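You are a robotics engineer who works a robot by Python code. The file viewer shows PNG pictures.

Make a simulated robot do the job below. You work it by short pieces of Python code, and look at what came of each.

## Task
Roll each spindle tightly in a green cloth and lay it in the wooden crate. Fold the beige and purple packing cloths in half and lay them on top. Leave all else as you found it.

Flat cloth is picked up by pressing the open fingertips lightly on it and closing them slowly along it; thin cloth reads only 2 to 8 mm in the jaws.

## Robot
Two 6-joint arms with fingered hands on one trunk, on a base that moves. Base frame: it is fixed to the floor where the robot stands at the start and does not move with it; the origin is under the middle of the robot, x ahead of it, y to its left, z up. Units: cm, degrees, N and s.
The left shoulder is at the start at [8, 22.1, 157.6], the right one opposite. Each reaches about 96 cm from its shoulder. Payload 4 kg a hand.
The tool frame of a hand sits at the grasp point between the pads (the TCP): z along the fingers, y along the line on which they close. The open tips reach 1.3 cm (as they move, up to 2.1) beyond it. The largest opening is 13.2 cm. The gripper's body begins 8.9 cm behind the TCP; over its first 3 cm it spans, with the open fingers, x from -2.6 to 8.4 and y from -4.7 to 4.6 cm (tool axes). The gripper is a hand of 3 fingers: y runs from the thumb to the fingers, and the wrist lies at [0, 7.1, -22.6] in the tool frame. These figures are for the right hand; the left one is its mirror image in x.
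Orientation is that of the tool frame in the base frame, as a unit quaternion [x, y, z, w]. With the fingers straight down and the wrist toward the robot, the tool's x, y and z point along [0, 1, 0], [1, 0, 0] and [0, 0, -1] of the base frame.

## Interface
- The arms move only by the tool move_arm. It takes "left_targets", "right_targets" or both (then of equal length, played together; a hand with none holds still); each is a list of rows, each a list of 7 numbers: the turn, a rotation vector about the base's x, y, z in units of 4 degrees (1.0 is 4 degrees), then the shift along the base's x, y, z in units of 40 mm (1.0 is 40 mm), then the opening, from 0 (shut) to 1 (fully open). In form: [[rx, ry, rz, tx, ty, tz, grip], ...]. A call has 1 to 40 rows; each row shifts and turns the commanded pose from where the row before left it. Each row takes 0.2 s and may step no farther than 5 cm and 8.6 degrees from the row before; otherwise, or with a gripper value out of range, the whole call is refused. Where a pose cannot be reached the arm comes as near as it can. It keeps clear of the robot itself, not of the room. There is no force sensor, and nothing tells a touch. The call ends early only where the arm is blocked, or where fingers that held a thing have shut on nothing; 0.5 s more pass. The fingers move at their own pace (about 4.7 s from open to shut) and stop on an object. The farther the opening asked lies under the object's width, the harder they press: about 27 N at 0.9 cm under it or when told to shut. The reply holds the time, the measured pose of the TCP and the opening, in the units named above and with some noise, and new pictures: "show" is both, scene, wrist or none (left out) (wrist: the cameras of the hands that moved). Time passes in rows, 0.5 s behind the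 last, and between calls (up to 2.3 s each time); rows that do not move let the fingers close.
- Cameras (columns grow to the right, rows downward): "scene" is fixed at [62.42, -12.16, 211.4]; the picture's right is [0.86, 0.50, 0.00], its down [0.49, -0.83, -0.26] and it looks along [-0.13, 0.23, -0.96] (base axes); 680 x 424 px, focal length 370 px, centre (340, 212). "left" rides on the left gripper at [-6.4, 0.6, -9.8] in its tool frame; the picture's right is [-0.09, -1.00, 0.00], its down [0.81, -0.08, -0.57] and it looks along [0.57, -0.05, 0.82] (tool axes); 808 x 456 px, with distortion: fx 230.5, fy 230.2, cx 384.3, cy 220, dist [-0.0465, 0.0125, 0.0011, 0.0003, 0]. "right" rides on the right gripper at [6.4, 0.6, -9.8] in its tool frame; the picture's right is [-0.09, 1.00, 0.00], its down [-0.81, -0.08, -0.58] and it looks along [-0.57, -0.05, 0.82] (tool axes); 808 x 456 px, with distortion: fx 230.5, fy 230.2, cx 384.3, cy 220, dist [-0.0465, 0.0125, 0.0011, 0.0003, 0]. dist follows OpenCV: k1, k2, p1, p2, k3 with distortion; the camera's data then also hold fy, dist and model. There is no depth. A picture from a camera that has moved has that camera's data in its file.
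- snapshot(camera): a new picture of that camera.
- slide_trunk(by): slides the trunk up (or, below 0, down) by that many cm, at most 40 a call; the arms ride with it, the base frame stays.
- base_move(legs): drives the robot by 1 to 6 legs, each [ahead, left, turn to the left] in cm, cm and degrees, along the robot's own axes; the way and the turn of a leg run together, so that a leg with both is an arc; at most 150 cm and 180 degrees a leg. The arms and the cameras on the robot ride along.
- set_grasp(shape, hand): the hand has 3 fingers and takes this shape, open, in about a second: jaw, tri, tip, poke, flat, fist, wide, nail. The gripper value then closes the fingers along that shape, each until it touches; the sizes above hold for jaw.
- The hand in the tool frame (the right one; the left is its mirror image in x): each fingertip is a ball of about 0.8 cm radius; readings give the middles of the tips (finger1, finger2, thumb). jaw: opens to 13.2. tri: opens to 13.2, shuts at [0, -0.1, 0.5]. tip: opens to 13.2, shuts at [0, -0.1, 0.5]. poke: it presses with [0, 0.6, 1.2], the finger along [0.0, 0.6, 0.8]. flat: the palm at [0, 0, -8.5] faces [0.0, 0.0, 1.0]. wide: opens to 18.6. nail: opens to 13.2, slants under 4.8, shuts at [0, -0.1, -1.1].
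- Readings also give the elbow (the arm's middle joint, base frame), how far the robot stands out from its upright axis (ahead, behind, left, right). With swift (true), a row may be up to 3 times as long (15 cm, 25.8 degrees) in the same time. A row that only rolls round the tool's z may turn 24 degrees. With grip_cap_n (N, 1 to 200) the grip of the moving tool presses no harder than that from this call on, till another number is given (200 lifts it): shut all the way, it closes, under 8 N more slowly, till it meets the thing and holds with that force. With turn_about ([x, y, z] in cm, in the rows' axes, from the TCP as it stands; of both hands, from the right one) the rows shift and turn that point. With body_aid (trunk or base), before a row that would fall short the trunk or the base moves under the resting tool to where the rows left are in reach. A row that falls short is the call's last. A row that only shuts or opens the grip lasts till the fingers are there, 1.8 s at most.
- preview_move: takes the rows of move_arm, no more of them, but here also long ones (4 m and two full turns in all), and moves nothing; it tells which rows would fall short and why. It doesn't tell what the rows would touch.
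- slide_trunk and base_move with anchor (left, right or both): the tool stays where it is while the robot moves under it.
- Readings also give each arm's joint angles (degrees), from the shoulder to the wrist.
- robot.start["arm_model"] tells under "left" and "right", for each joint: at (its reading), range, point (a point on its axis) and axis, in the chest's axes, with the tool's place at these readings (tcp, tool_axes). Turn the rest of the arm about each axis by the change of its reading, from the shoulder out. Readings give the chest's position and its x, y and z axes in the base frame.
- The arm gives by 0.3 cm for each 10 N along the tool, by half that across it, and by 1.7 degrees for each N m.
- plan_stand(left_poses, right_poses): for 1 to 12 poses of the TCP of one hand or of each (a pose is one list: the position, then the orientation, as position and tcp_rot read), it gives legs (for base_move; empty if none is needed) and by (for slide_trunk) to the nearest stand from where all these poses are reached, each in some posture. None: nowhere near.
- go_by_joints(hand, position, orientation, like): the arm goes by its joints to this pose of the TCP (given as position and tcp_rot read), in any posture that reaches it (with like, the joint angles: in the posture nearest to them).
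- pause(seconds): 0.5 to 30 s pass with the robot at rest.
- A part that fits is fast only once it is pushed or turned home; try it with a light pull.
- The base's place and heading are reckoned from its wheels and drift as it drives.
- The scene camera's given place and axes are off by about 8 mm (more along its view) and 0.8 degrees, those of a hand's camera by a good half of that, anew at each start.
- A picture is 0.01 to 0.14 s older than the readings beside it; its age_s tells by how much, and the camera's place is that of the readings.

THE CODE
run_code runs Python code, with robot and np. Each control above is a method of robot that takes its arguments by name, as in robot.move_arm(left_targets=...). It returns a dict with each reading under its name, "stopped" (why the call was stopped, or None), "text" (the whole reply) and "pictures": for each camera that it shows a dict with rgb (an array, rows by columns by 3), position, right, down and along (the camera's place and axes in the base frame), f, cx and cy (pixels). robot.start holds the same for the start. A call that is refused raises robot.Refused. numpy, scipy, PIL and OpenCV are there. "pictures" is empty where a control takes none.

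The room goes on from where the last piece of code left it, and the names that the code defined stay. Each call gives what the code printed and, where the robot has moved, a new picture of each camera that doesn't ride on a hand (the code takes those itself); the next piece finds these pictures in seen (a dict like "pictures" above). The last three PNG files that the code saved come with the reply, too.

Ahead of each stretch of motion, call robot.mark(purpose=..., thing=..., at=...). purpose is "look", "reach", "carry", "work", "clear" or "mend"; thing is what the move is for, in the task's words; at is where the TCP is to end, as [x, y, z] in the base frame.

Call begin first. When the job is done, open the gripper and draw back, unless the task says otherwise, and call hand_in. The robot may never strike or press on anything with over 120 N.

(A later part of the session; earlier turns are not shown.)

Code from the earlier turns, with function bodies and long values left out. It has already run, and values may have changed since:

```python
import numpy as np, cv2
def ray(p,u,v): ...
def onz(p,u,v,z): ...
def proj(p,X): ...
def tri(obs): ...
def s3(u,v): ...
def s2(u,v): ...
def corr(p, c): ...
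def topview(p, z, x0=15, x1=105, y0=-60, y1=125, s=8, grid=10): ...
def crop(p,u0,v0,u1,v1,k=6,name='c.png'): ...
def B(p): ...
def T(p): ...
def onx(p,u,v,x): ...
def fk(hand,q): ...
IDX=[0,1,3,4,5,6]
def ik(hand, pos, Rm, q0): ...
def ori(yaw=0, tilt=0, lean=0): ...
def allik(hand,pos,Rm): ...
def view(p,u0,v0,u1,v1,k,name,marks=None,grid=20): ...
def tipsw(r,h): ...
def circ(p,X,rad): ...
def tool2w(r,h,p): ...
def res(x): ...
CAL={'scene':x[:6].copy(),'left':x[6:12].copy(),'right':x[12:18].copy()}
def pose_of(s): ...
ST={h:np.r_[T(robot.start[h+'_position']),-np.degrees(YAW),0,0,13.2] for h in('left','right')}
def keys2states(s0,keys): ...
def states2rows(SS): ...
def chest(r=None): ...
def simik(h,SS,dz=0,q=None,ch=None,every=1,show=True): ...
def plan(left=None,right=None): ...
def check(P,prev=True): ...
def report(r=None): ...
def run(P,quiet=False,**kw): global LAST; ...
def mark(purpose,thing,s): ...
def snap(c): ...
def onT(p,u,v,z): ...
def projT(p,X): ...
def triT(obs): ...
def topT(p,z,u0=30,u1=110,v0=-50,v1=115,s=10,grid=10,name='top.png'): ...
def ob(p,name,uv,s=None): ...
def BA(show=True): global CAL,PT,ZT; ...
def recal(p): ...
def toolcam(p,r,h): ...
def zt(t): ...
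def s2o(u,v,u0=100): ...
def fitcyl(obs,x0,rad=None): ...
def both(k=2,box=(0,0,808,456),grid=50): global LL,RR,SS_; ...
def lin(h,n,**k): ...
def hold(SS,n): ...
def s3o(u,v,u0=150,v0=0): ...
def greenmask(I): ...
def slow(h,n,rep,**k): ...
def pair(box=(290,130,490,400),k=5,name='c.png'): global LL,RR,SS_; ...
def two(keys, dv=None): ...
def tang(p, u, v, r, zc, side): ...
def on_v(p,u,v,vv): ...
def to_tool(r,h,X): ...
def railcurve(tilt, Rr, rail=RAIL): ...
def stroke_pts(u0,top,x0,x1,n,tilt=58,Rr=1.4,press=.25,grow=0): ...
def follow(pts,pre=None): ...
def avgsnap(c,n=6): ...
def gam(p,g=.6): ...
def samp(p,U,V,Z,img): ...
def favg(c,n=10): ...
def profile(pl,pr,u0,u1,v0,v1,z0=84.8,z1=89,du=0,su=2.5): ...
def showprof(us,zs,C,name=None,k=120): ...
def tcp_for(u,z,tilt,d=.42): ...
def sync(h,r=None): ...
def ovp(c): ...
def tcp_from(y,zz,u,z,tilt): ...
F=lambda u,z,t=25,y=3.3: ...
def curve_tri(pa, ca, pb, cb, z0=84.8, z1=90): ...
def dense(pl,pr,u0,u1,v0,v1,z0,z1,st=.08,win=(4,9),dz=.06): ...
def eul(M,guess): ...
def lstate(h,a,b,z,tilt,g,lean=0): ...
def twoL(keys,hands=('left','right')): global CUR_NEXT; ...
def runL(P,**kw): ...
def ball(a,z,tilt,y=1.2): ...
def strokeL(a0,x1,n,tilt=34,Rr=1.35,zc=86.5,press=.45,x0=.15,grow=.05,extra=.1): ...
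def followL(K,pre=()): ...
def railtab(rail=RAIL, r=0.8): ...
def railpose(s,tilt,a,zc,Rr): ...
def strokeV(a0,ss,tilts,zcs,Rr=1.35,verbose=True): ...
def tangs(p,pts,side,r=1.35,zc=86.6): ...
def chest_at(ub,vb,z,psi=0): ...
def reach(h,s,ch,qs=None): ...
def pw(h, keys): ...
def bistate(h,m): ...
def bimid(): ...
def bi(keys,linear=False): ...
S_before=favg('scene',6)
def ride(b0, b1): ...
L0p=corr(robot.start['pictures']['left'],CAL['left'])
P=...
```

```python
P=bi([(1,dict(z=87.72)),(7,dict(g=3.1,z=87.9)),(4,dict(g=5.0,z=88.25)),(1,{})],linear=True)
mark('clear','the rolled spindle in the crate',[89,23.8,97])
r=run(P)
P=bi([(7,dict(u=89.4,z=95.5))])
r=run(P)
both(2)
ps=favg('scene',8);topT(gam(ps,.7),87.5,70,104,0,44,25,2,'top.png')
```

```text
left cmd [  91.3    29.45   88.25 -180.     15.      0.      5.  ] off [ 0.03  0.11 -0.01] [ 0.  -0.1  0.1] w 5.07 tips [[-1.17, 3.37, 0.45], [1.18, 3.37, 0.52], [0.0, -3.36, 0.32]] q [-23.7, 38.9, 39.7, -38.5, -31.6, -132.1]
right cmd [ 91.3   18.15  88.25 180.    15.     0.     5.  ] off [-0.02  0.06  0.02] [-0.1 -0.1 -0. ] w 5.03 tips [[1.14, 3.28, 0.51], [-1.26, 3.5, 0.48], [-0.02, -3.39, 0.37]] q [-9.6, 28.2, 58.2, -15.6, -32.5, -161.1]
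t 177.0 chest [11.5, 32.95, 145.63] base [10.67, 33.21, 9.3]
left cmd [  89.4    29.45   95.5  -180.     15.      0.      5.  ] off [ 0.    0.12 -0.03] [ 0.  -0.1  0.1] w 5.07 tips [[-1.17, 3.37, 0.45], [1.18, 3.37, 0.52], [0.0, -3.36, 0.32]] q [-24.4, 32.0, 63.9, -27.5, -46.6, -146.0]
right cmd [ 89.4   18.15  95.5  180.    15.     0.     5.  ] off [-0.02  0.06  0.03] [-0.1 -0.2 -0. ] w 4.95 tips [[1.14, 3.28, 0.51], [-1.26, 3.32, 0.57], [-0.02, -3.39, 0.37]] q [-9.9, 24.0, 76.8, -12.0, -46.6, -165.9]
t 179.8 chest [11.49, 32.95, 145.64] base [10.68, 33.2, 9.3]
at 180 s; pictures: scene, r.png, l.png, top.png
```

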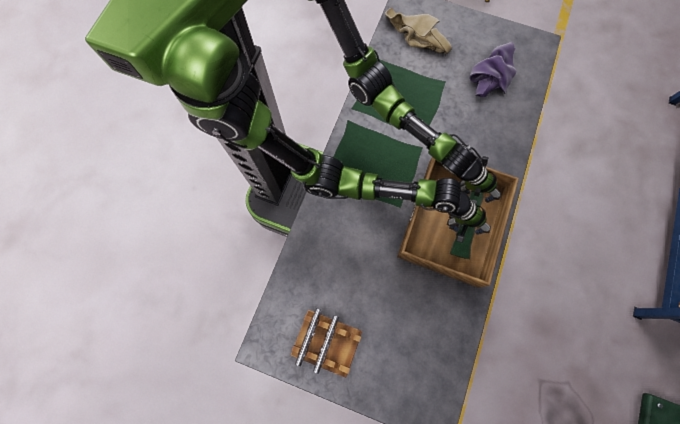

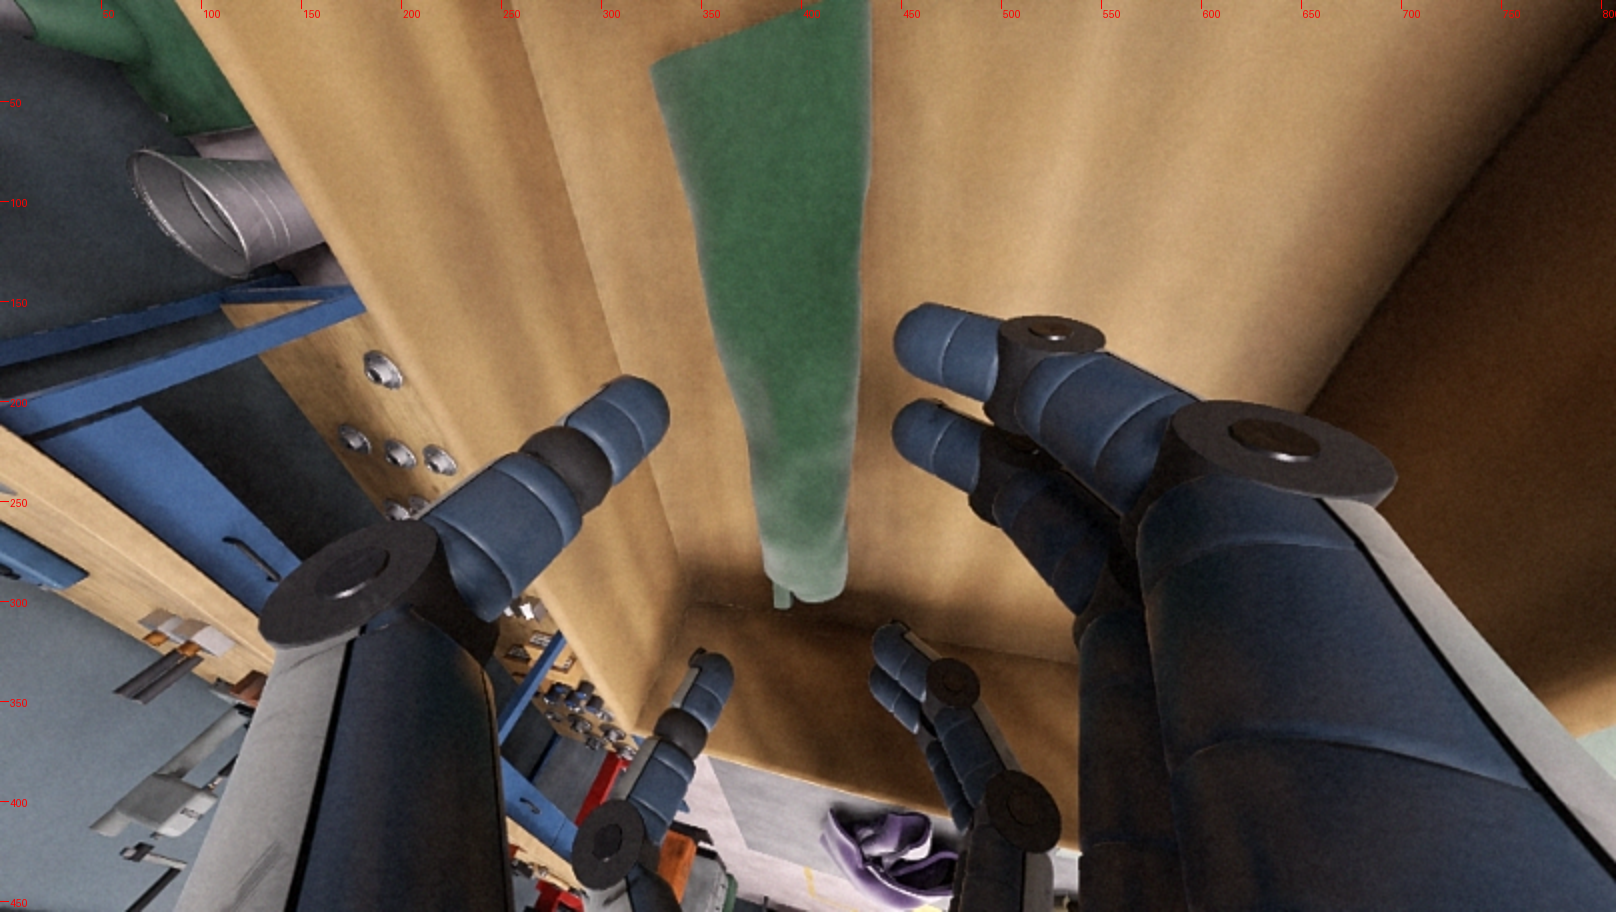

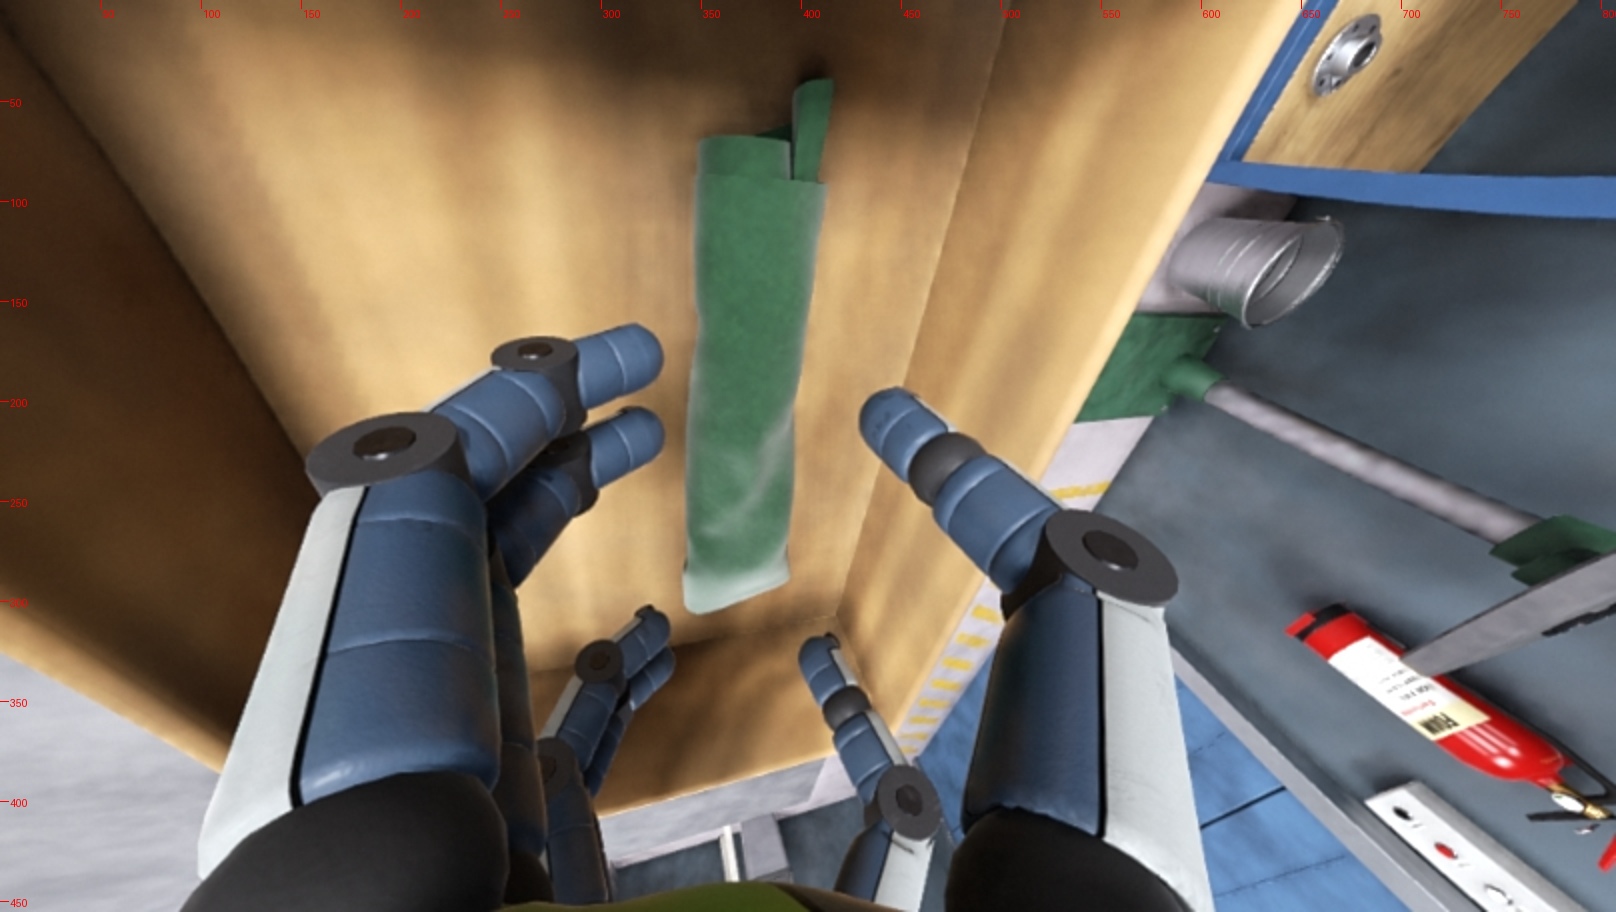

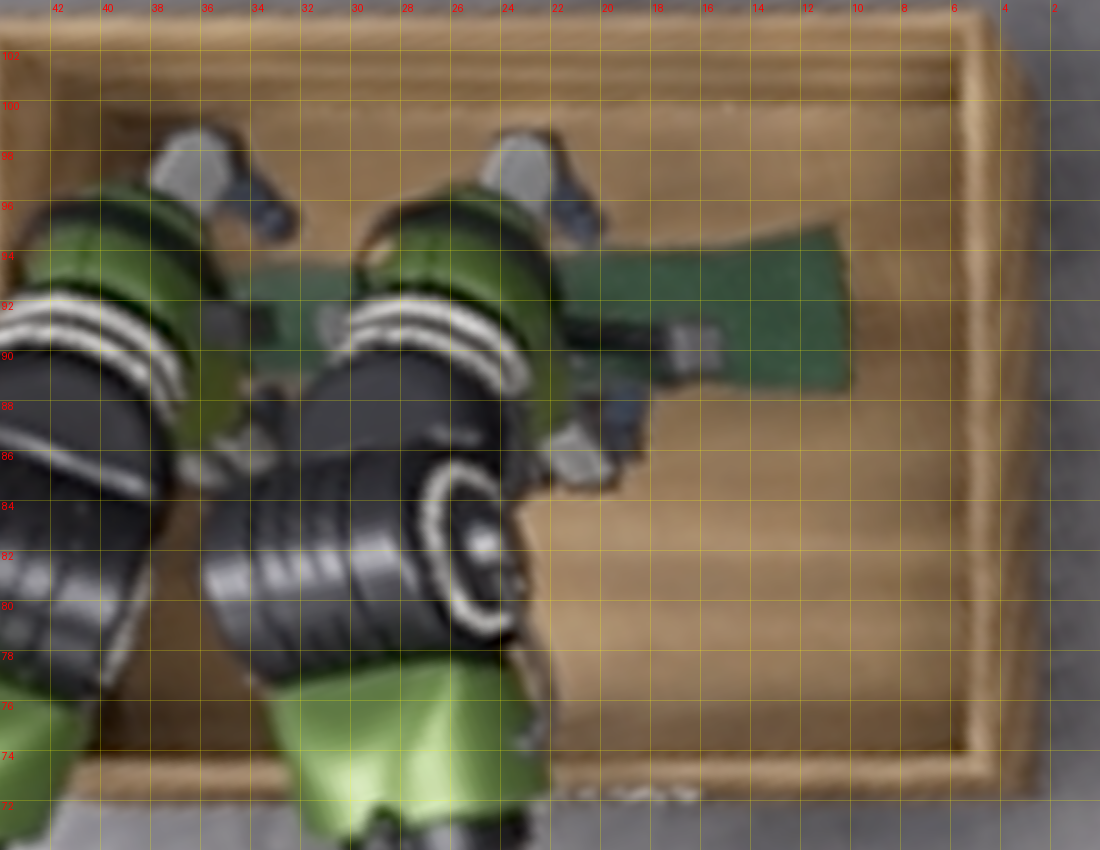

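```python
P=bi([(4,dict(u=87,z=100,g=4.5)),(7,dict(u=66,v=29,z=100,tilt=6,b=6,g=3.4)),(9,dict(u=42,v=33.2,z=90,tilt=-1.5,b=6.2))])
check(P)
ch=chest()
for nm,(u,zz,t,dv) in dict(pinch=(38.5,86.3,-1.5,6.2),s33=(46,89,33,5.2),s50=(51,89,50,5.2)).items():
    q,e=reach('left',[u,33.2+dv,zz,-180,t,0,3],ch);q2,e2=reach('right',[u,33.2-dv,zz,180,t,0,3],ch)
    print('  ',nm,q[IDX].round().astype(int),round(e,2),q2[IDX].round().astype(int),round(e2,2))
```

```text
left 20 rows, max turn 1.7, max shift 3.9
left ik err max 0.00 at 13 min [ -49.  -32.   62.  -30.  -80. -155.] max [ -24.   33.  130.  -21.  -46. -128.] step [3. 5. 7. 2. 4. 5.] end [ -49.  -32.  130.  -30.  -73. -128.]
right 20 rows, max turn 1.7, max shift 3.9
right ik err max 0.00 at 15 min [ -58.  -26.   75.  -32.  -80. -168.] max [ -10.   25.  129.  -11.  -46. -122.] step [5. 4. 5. 2. 4. 6.] end [ -58.  -26.  126.  -32.  -80. -122.]
every row is in reach
left fingertips at the last pose, as now bent (base frame): [[32.0, 46.2, 89.6], [32.3, 43.8, 89.6], [38.8, 46.0, 89.5]]
right fingertips at the last pose, as now bent (base frame): [[34.3, 31.5, 89.6], [33.8, 33.9, 89.5], [40.7, 33.7, 89.5]]
   pinch [ -59  -35  125  -34  -71 -115] 0.0 [ -66  -28  122  -36  -78 -111] 0.0
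   s33 [-75 -35 117 -75 -73 -86] 0.0 [-79 -28 113 -74 -78 -89] 0.0
   s50 [-70 -31 104 -96 -71 -72] 0.0 [-75 -25 101 -94 -76 -76] 0.0
at 180 s; pictures: scene
```

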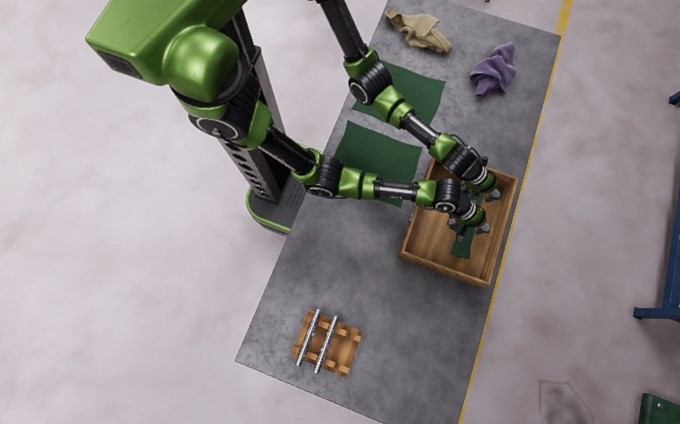

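```python
P2=bi([(1,dict(u=66,v=29,z=100,tilt=6,b=6,g=3.4)),(1,dict(u=38.5,v=33.2,z=86.3,tilt=-1.5,b=6.2)),(1,dict(u=48,z=88,tilt=-14)),(1,dict(u=46.5,z=89,tilt=33,b=5.2)),(1,dict(u=51,z=89.2,tilt=50)),(1,dict(u=56.5,z=88.7,tilt=50))],linear=True)
r=robot.preview_move(**{h+'_targets':states2rows(SS) for h,SS in P2.items()});print(r['text'])
```

```text
every row is in reach
left fingertips at the last pose, as now bent (base frame): [[48.0, 47.6, 85.9], [48.4, 45.3, 85.9], [52.4, 47.1, 91.1]]
right fingertips at the last pose, as now bent (base frame): [[50.0, 35.0, 85.8], [49.6, 37.3, 85.7], [54.0, 36.8, 91.0]]
at 180 s; pictures: scene
```

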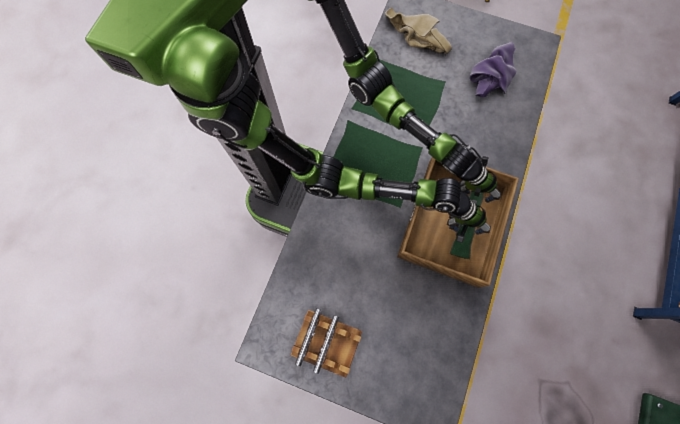

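```python
P=bi([(4,dict(u=87,z=100,g=4.5)),(7,dict(u=66,v=29,z=100,tilt=6,b=6,g=3.4)),(9,dict(u=43,v=33.2,z=90,tilt=-1.5,b=6.2)),(5,dict(u=41.8,z=86.3))])
mark('reach','the second green cloth',P['right'][-1])
r=run(P)
both(2)
ps=favg('scene',8);topT(gam(ps,.7),87.5,70,104,0,44,25,2,'top.png')
```

```text
left cmd [  41.8   39.4   86.3 -180.    -1.5    0.     3.4] off [0.   0.08 0.19] [-0.2 -0.4  0.1] w 3.51 tips [[-1.19, 2.48, 0.48], [1.22, 2.51, 0.44], [0.03, -2.58, 0.39]] q [-50.2, -32.1, 124.0, -31.1, -67.7, -124.3]
right cmd [ 41.8  27.   86.3 180.   -1.5   0.    3.4] off [-0.07  0.09  0.21] [ 0.1 -0.  -0.1] w 3.59 tips [[1.22, 2.43, 0.57], [-1.18, 2.61, 0.53], [0.03, -2.66, 0.38]] q [-58.3, -26.1, 120.6, -33.5, -74.8, -117.9]
t 185.2 chest [11.03, 32.95, 145.65] base [10.68, 33.21, 9.3]
at 185 s; pictures: scene, r.png, l.png, top.png
```

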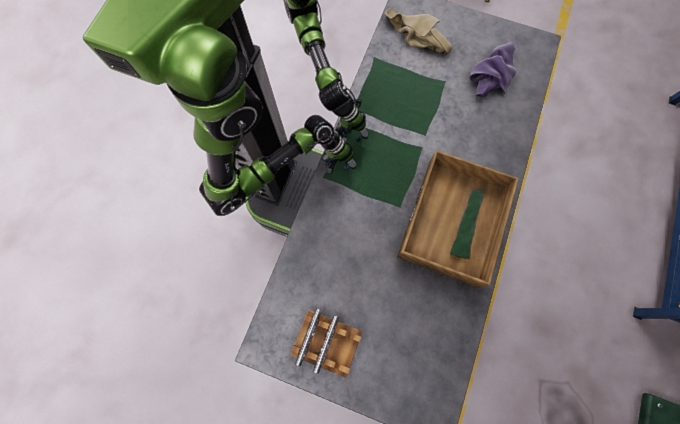

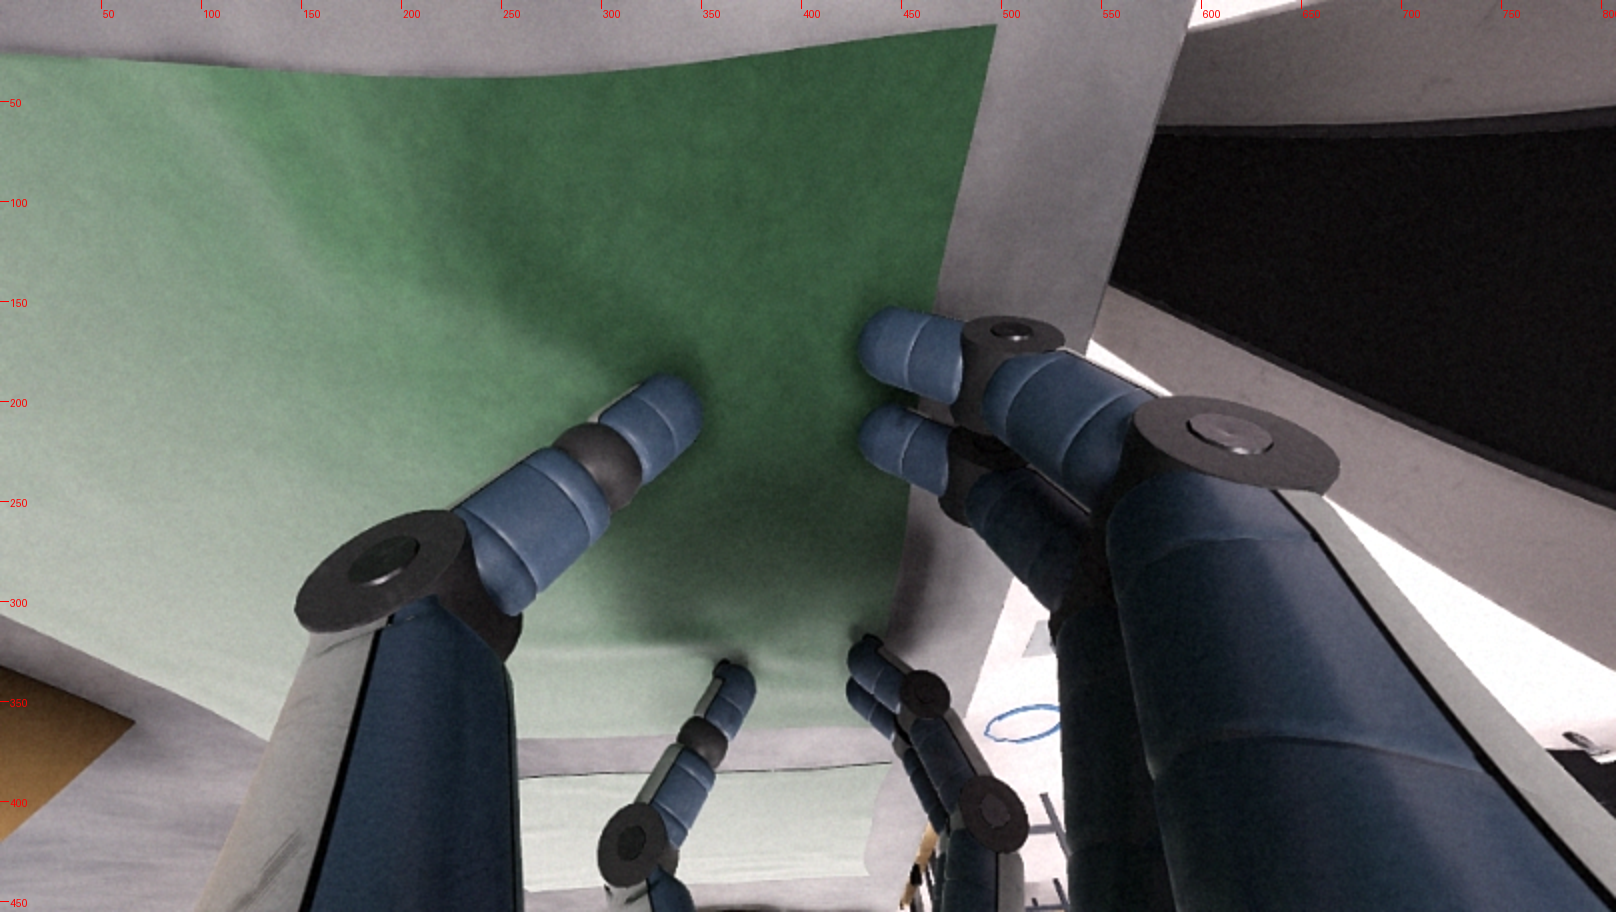

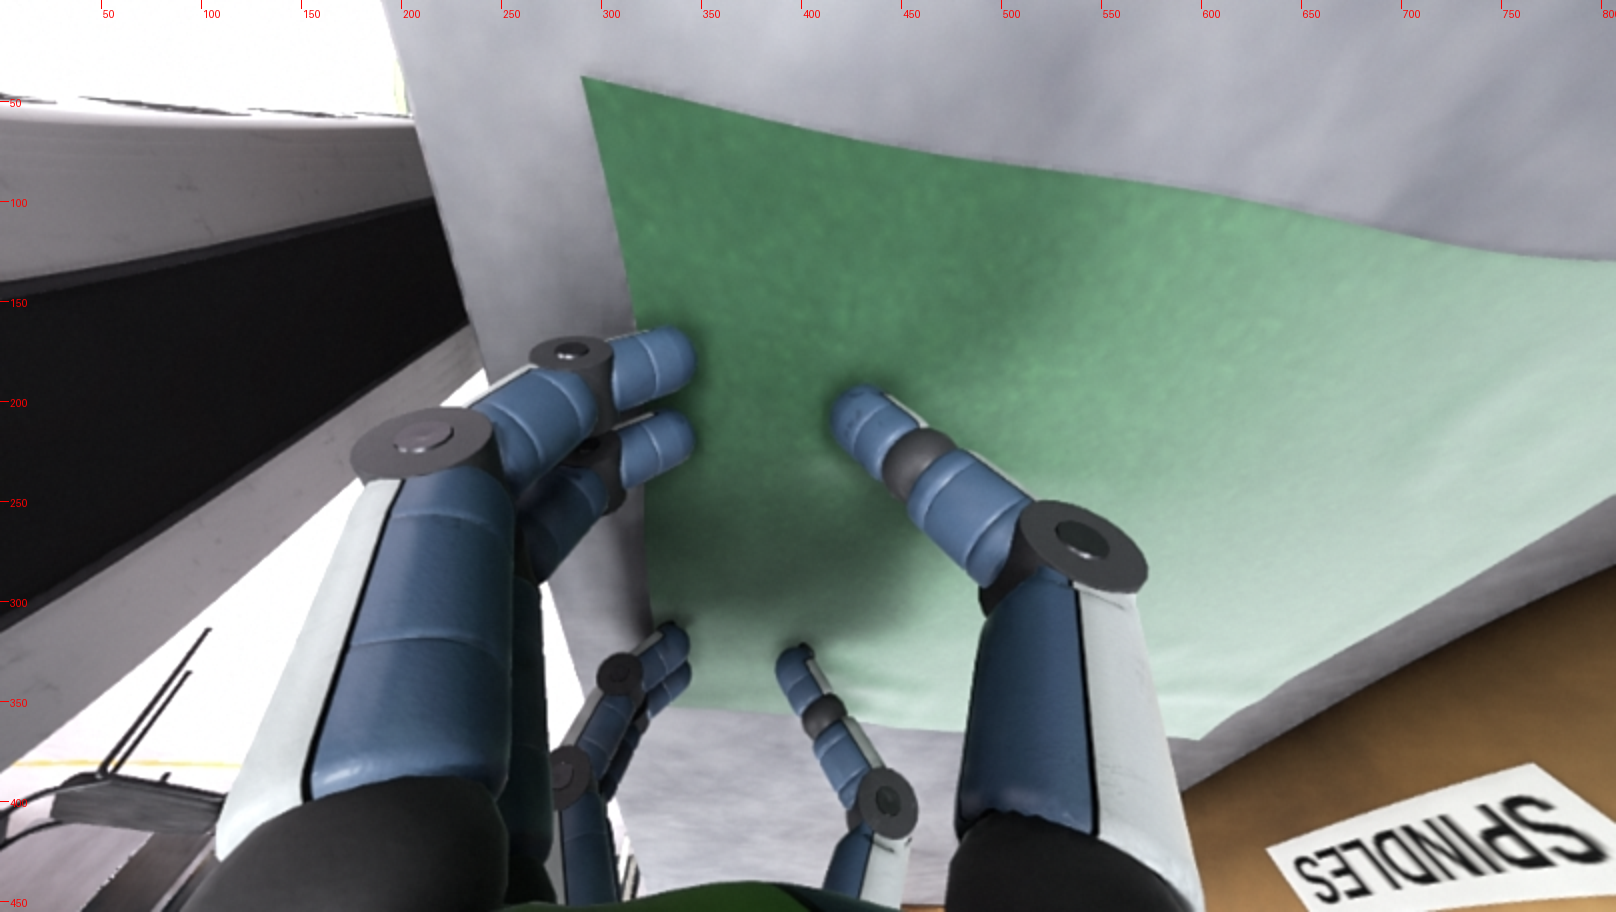

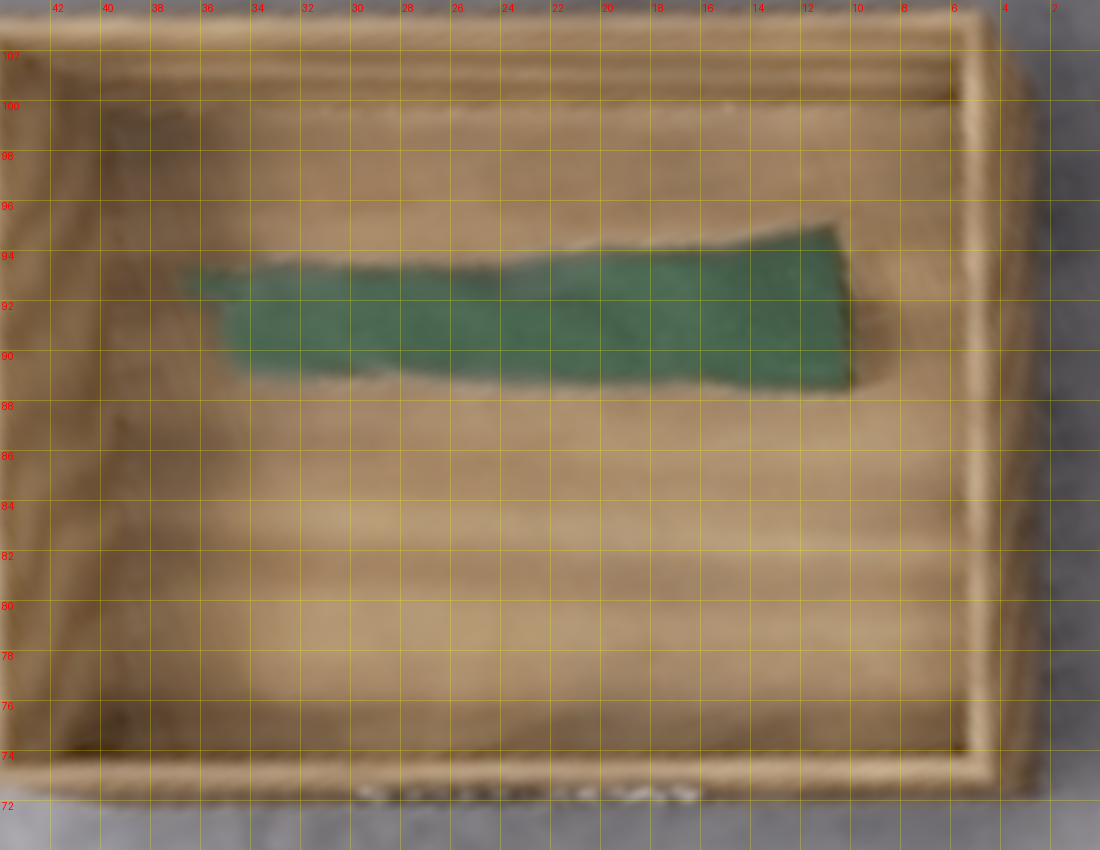

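```python
print([onT(LL,*s2(*q),85.15).round(2) for q in[(581,76),(636,325),(645,520),(652,615)]],[onT(RR,*s2(*q),85.15).round(2) for q in[(997,25),(933,305),(910,490),(888,625)]])
print('table edge',onT(LL,*s2(430,190),85.05).round(2),onT(RR,*s2(1135,190),85.05).round(2))
P=bi([(6,dict(u=38.75,z=86.36))])
mark('work','slide the second green cloth clear of the crate',P['right'][-1])
r=run(P)
P=plan(left=[(3,dict(z=89.5)),(10,dict(u=42,v=47,z=95,yaw=-175,tilt=3))],
       right=[(3,dict(z=89.5,v=26.5)),(6,dict(u=44,v=17,z=94,yaw=150,tilt=4)),(12,dict(u=51,v=-12,z=96,yaw=72,tilt=22,g=4.2)),(12,dict(u=50.8,v=-31.3,z=96,yaw=0,tilt=33))])
check(P)
```

```text
[array([37.85, 45.89, 85.15]), array([38.61, 40.93, 85.15]), array([38.43, 34.08, 85.15]), array([38.37, 28.66, 85.15])] [array([37.79, 20.84, 85.15]), array([38.36, 25.53, 85.15]), array([38.41, 30.91, 85.15]), array([38.61, 37.56, 85.15])]
table edge [34.22 43.61 85.05] [34.5  23.55 85.05]
left cmd [  38.75   39.4    86.36 -180.     -1.5     0.      3.4 ] off [-0.03  0.07  0.13] [-0.1 -0.4  0.1] w 3.43 tips [[-1.19, 2.48, 0.48], [1.22, 2.51, 0.44], [0.03, -2.58, 0.39]] q [-58.7, -35.0, 125.3, -34.4, -71.1, -115.8]
right cmd [ 38.75  27.    86.36 180.    -1.5    0.     3.4 ] off [-0.04  0.08  0.15] [ 0.2 -0.3 -0.1] w 3.55 tips [[1.22, 2.43, 0.57], [-1.18, 2.61, 0.53], [0.03, -2.66, 0.38]] q [-65.8, -28.4, 122.0, -35.8, -78.2, -110.9]
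t 187.8 chest [10.98, 32.95, 145.65] base [10.67, 33.2, 9.3]
left 33 rows, max turn 1.0, max shift 1.4
left ik err max 0.00 at 13 min [ -57.  -42.  125.  -33.  -76. -139.] max [ -33.  -34.  141.  -27.  -66. -117.] step [4. 1. 2. 1. 2. 3.] end [ -33.  -42.  141.  -27.  -66. -139.]
right 33 rows, max turn 8.1, max shift 2.8
right ik err max 0.00 at 32 min [ -64.  -34.   99.  -41. -114. -116.] max [ 63.  13. 137.  -7. -77. -65.] step [8. 3. 4. 2. 4. 4.] end [  63.   13.   99.   -7. -114.  -65.]
right hand would fall short: row 17, 18, 19, 20, 21, 22, 23, 24, 25, 26, 27, 28, 29, 30, 31, 32 (row 17: the arm would meet the robot's body; short by 0.3 cm and 1.0 degrees; another posture of the arm reaches the last pose; with body_aid the robot looks for a place from which the rows are in reach)
left fingertips at the last pose, as now bent (base frame): [[31.6, 53.6, 94.3], [32.2, 51.2, 94.4], [36.8, 53.6, 94.7]]
right fingertips at the last pose, as now bent (base frame): [[57.2, -21.5, 96.9], [57.6, -23.9, 97.0], [53.1, -23.4, 94.2]]
at 188 s; pictures: scene
```

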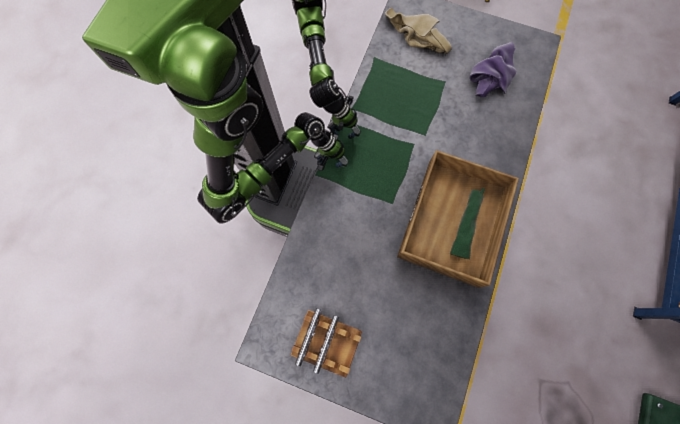

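```python
P=plan(left=[(3,dict(z=89.5)),(10,dict(u=46,v=47,z=94,yaw=-175,tilt=3))],
       right=[(3,dict(z=89.5,v=26.5,u=39.5)),(7,dict(u=52,v=17,z=95,yaw=145,tilt=4)),(11,dict(u=61,v=-11,z=97,yaw=72,tilt=20,g=4.2)),(12,dict(u=51.5,v=-31.3,z=95.5,yaw=0,tilt=30))])
check(P)
```

```text
left 33 rows, max turn 1.0, max shift 1.6
left ik err max 0.00 at 13 min [ -57.  -36.  125.  -33.  -75. -148.] max [ -25.  -34.  137.  -22.  -65. -117.] step [5. 0. 2. 2. 2. 4.] end [ -25.  -35.  137.  -22.  -65. -148.]
right 33 rows, max turn 8.1, max shift 3.0
right ik err max 0.01 at 33 min [ -64.  -28.   96.  -39. -115. -122.] max [ 61.  14. 130. -10. -78. -64.] step [6. 2. 2. 3. 3. 3.] end [  61.   14.   96.  -10. -115.  -64.]
every row is in reach
left fingertips at the last pose, as now bent (base frame): [[35.6, 54.2, 93.3], [36.1, 51.9, 93.4], [40.8, 54.2, 93.7]]
right fingertips at the last pose, as now bent (base frame): [[57.9, -21.4, 96.3], [58.4, -23.8, 96.3], [53.7, -23.3, 93.8]]
at 188 s; pictures: scene
```

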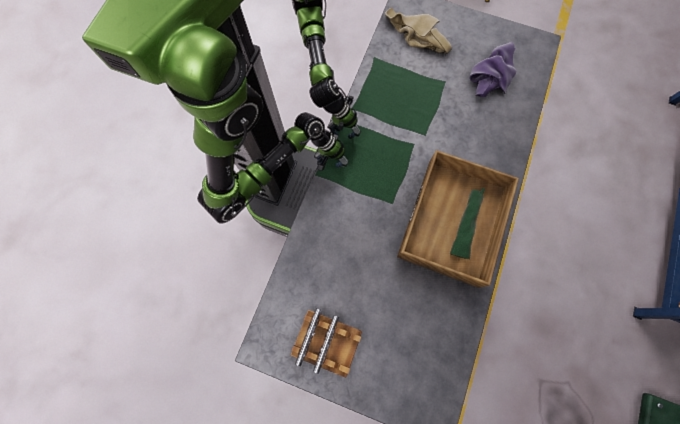

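```python
P=plan(left=[(3,dict(z=89.5)),(10,dict(u=46,v=47,z=94,yaw=-175,tilt=3))],
       right=[(3,dict(z=89.5,v=26.5,u=39.5)),(7,dict(u=52,v=17,z=95,yaw=145,tilt=4)),(11,dict(u=61,v=-11,z=97,yaw=72,tilt=20,g=4.2)),(12,dict(u=51.5,v=-31.3,z=94.5,yaw=0,tilt=32))])
check(P,False)
mark('reach','the second spindle',[54.1,-31.3,88.7])
r=run(P)
both(2)
ps=favg('scene',8);topT(gam(ps,.7),85.15,32,72,14,80,20,2,'top.png')
```

```text
left 33 rows, max turn 1.0, max shift 1.6
left ik err max 0.00 at 13 min [ -57.  -36.  125.  -33.  -75. -148.] max [ -25.  -34.  137.  -22.  -65. -117.] step [5. 0. 2. 2. 2. 4.] end [ -25.  -35.  137.  -22.  -65. -148.]
right 33 rows, max turn 8.1, max shift 3.0
right ik err max 0.00 at 0 min [ -64.  -28.   96.  -39. -112. -122.] max [ 62.  13. 130.  -8. -78. -64.] step [6. 2. 3. 3. 2. 3.] end [  62.   13.   96.   -8. -112.  -64.]
left cmd [  46.    47.    94.  -175.     3.     0.     3.4] off [0.05 0.12 0.  ] [ 0.2  0.3 -0.2] w 3.28 tips [[-1.19, 2.48, 0.48], [1.22, 2.51, 0.44], [0.05, -2.68, 0.47]] q [-25.0, -35.7, 137.4, -21.6, -64.5, -147.7]
right cmd [ 51.5 -31.3  94.5   0.   32.    0.    4.2] off [ 0.05  0.03 -0.04] [0.  0.3 0.3] w 4.25 tips [[1.16, 2.93, 0.54], [-1.17, 2.88, 0.54], [-0.03, -3.04, 0.42]] q [62.1, 12.6, 96.5, -7.9, -112.7, -64.8]
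t 195.5 chest [11.14, 32.83, 145.64] base [10.68, 33.2, 9.3]
at 196 s; pictures: scene, r.png, l.png, top.png
```

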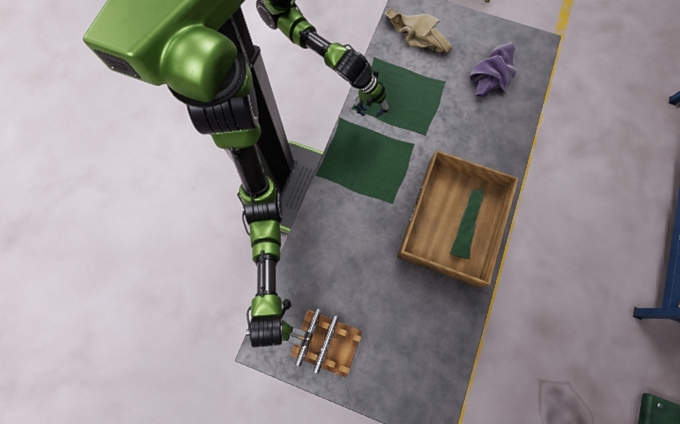

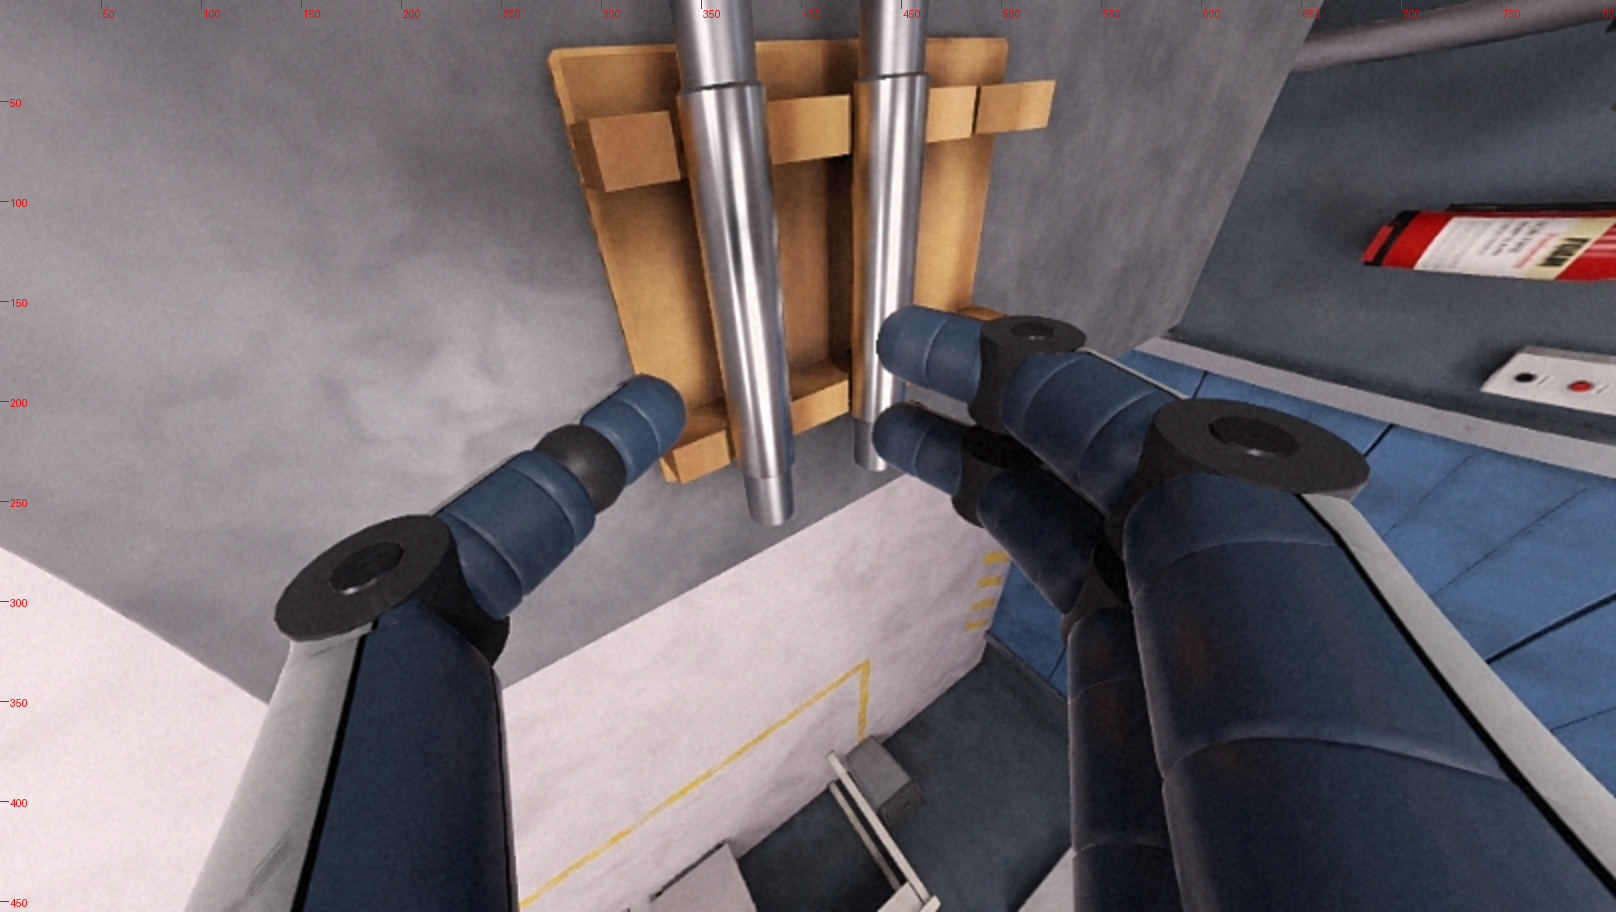

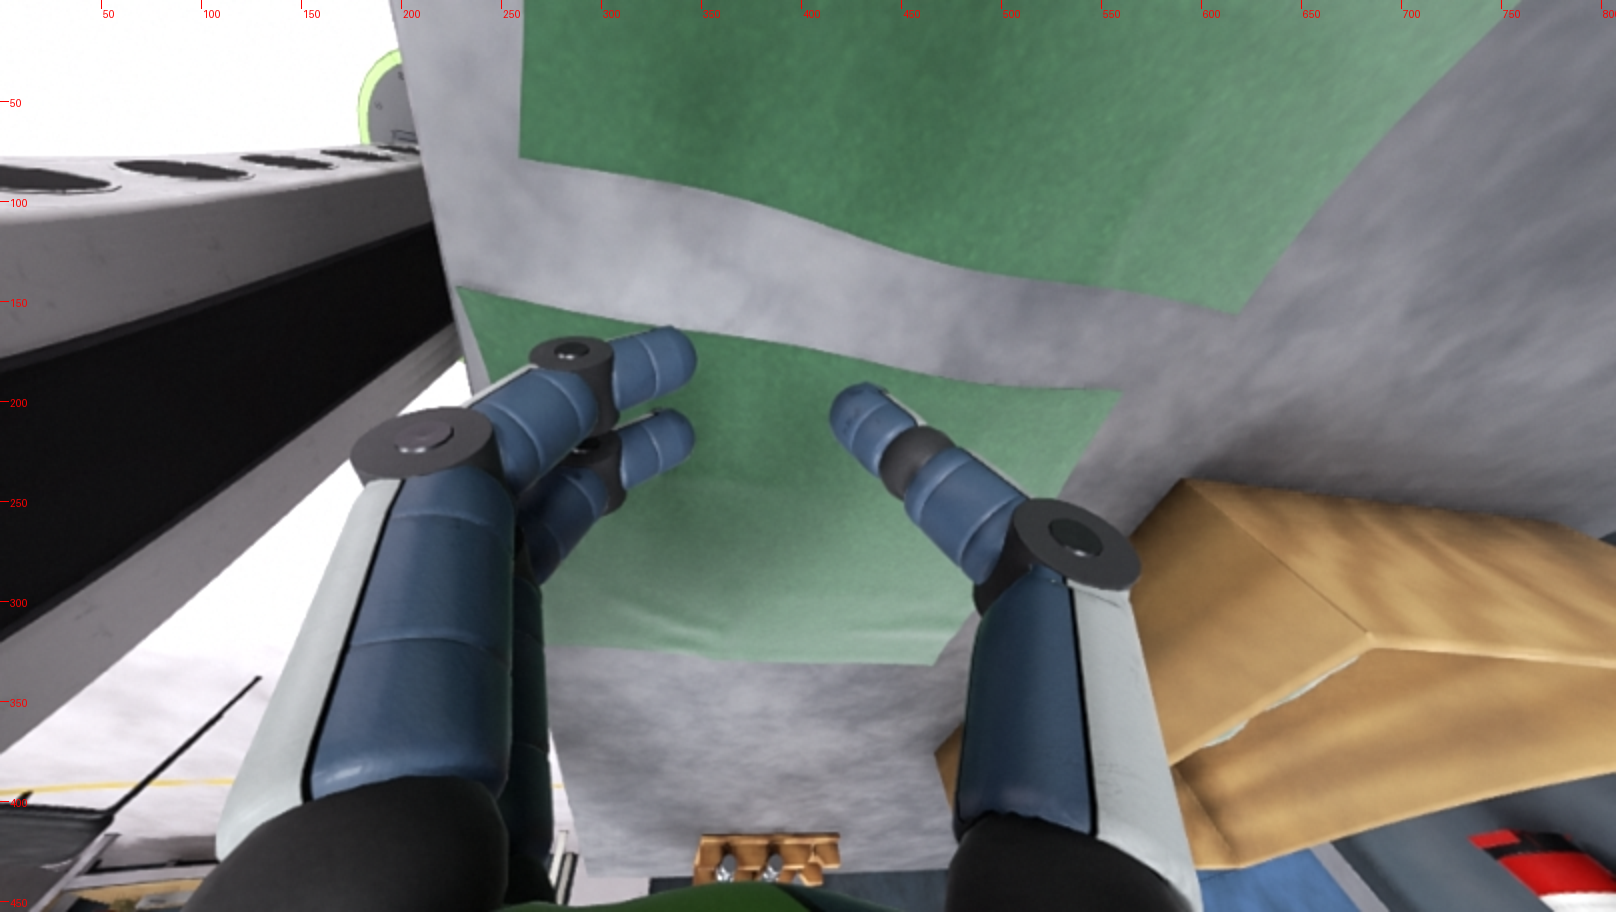

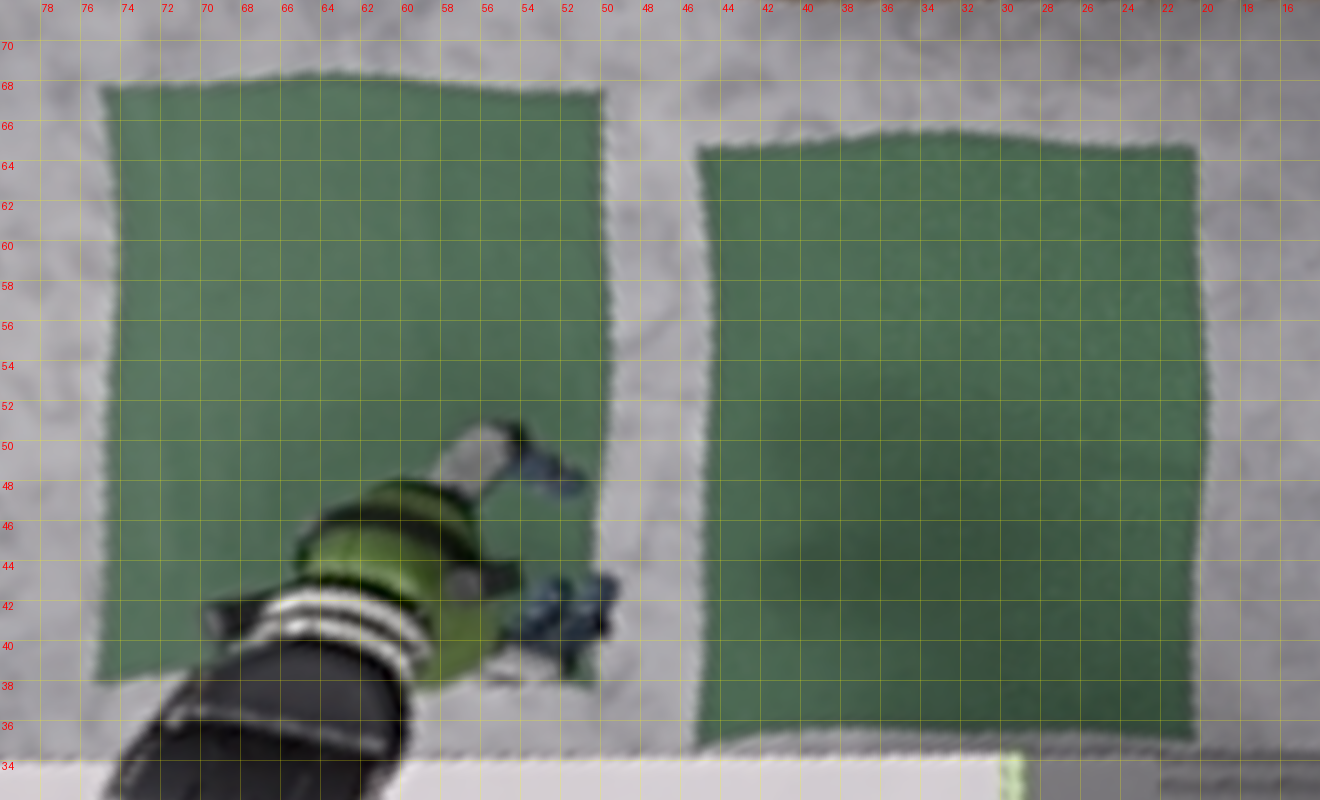

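```python
tangs(RR,[(680,95),(703,265),(737,460)],-1,1.2,88.35);tangs(RR,[(766,88),(779,260),(794,455)],1,1.2,88.35)
tangs(RR,[(855,85),(852,250),(851,405)],-1,1.2,88.35);tangs(RR,[(928,76),(917,250)],1,1.2,88.35)
print('steps',onT(RR,*s2(722,84),89.5).round(2),onT(RR,*s2(765,478),89.5).round(2))
print(T(RR['position']))
print([onT(LL,*s2(*q),85.15).round(2) for q in[(457,286),(1122,392),(934,665)]])
```

```text
[(54.26, -25.2), (54.16, -29.6), (54.3, -37.4)]
[(54.11, -25.3), (54.14, -29.7), (54.22, -37.4)]
[(60.3, -25.3), (60.27, -30.4), (60.37, -37.3)]
[(60.08, -25.2), (60.26, -30.5)]
steps [ 53.58 -25.18  89.5 ] [ 53.53 -37.43  89.5 ]
[ 47.19263889 -26.04981173 101.65093361]
[array([34.63, 45.82, 85.15]), array([64.64, 45.61, 85.15]), array([65.04, 20.45, 85.15])]
at 196 s; pictures: none, as the robot has not moved
```

```python
k=tcp_for(54.17,88.35,17,.36)
a=plan(right=[(8,dict(u=k['u'],z=k['z'],tilt=17,v=-31.35))])['right']
b=np.linspace(a[-1],a[-1]+[0,0,0,0,0,0,-2.9],6)[1:]
P={'right':np.vstack([a,b,b[-1:]])}
check(P)
r=run(P)
both(2)
```

```text
right 14 rows, max turn 2.8, max shift 1.2
right ik err max 0.00 at 8 min [  53.   13.   79.  -20. -113.  -64.] max [  62.   19.   96.   -8. -111.  -58.] step [2. 1. 3. 2. 0. 1.] end [  53.   19.   79.  -20. -111.  -58.]
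every row is in reach
right fingertips at the last pose, as now bent (base frame): [[61.0, -21.0, 89.0], [61.3, -23.4, 89.0], [55.5, -23.0, 87.4]]
left cmd [  46.    47.    94.  -175.     3.     0.     3.4] off [0.06 0.08 0.  ] [ 0.2  0.3 -0.2] w 3.28 tips [[-1.19, 2.48, 0.48], [1.22, 2.51, 0.44], [0.05, -2.68, 0.47]] q [-25.0, -35.7, 137.4, -21.6, -64.5, -147.7]
right cmd [ 54.06 -31.35  88.69   0.    17.     0.     1.3 ] off [ 0.05  0.05 -0.16] [-0.   0.   0.2] w 2.38 tips [[1.2, 1.76, 0.43], [-1.16, 1.87, 0.56], [0.01, -1.74, 0.16]] q [53.5, 18.7, 79.2, -19.6, -110.9, -58.2]
t 200.2 chest [11.19, 32.79, 145.63] base [10.68, 33.2, 9.3]
at 200 s; pictures: scene, r.png, l.png
```

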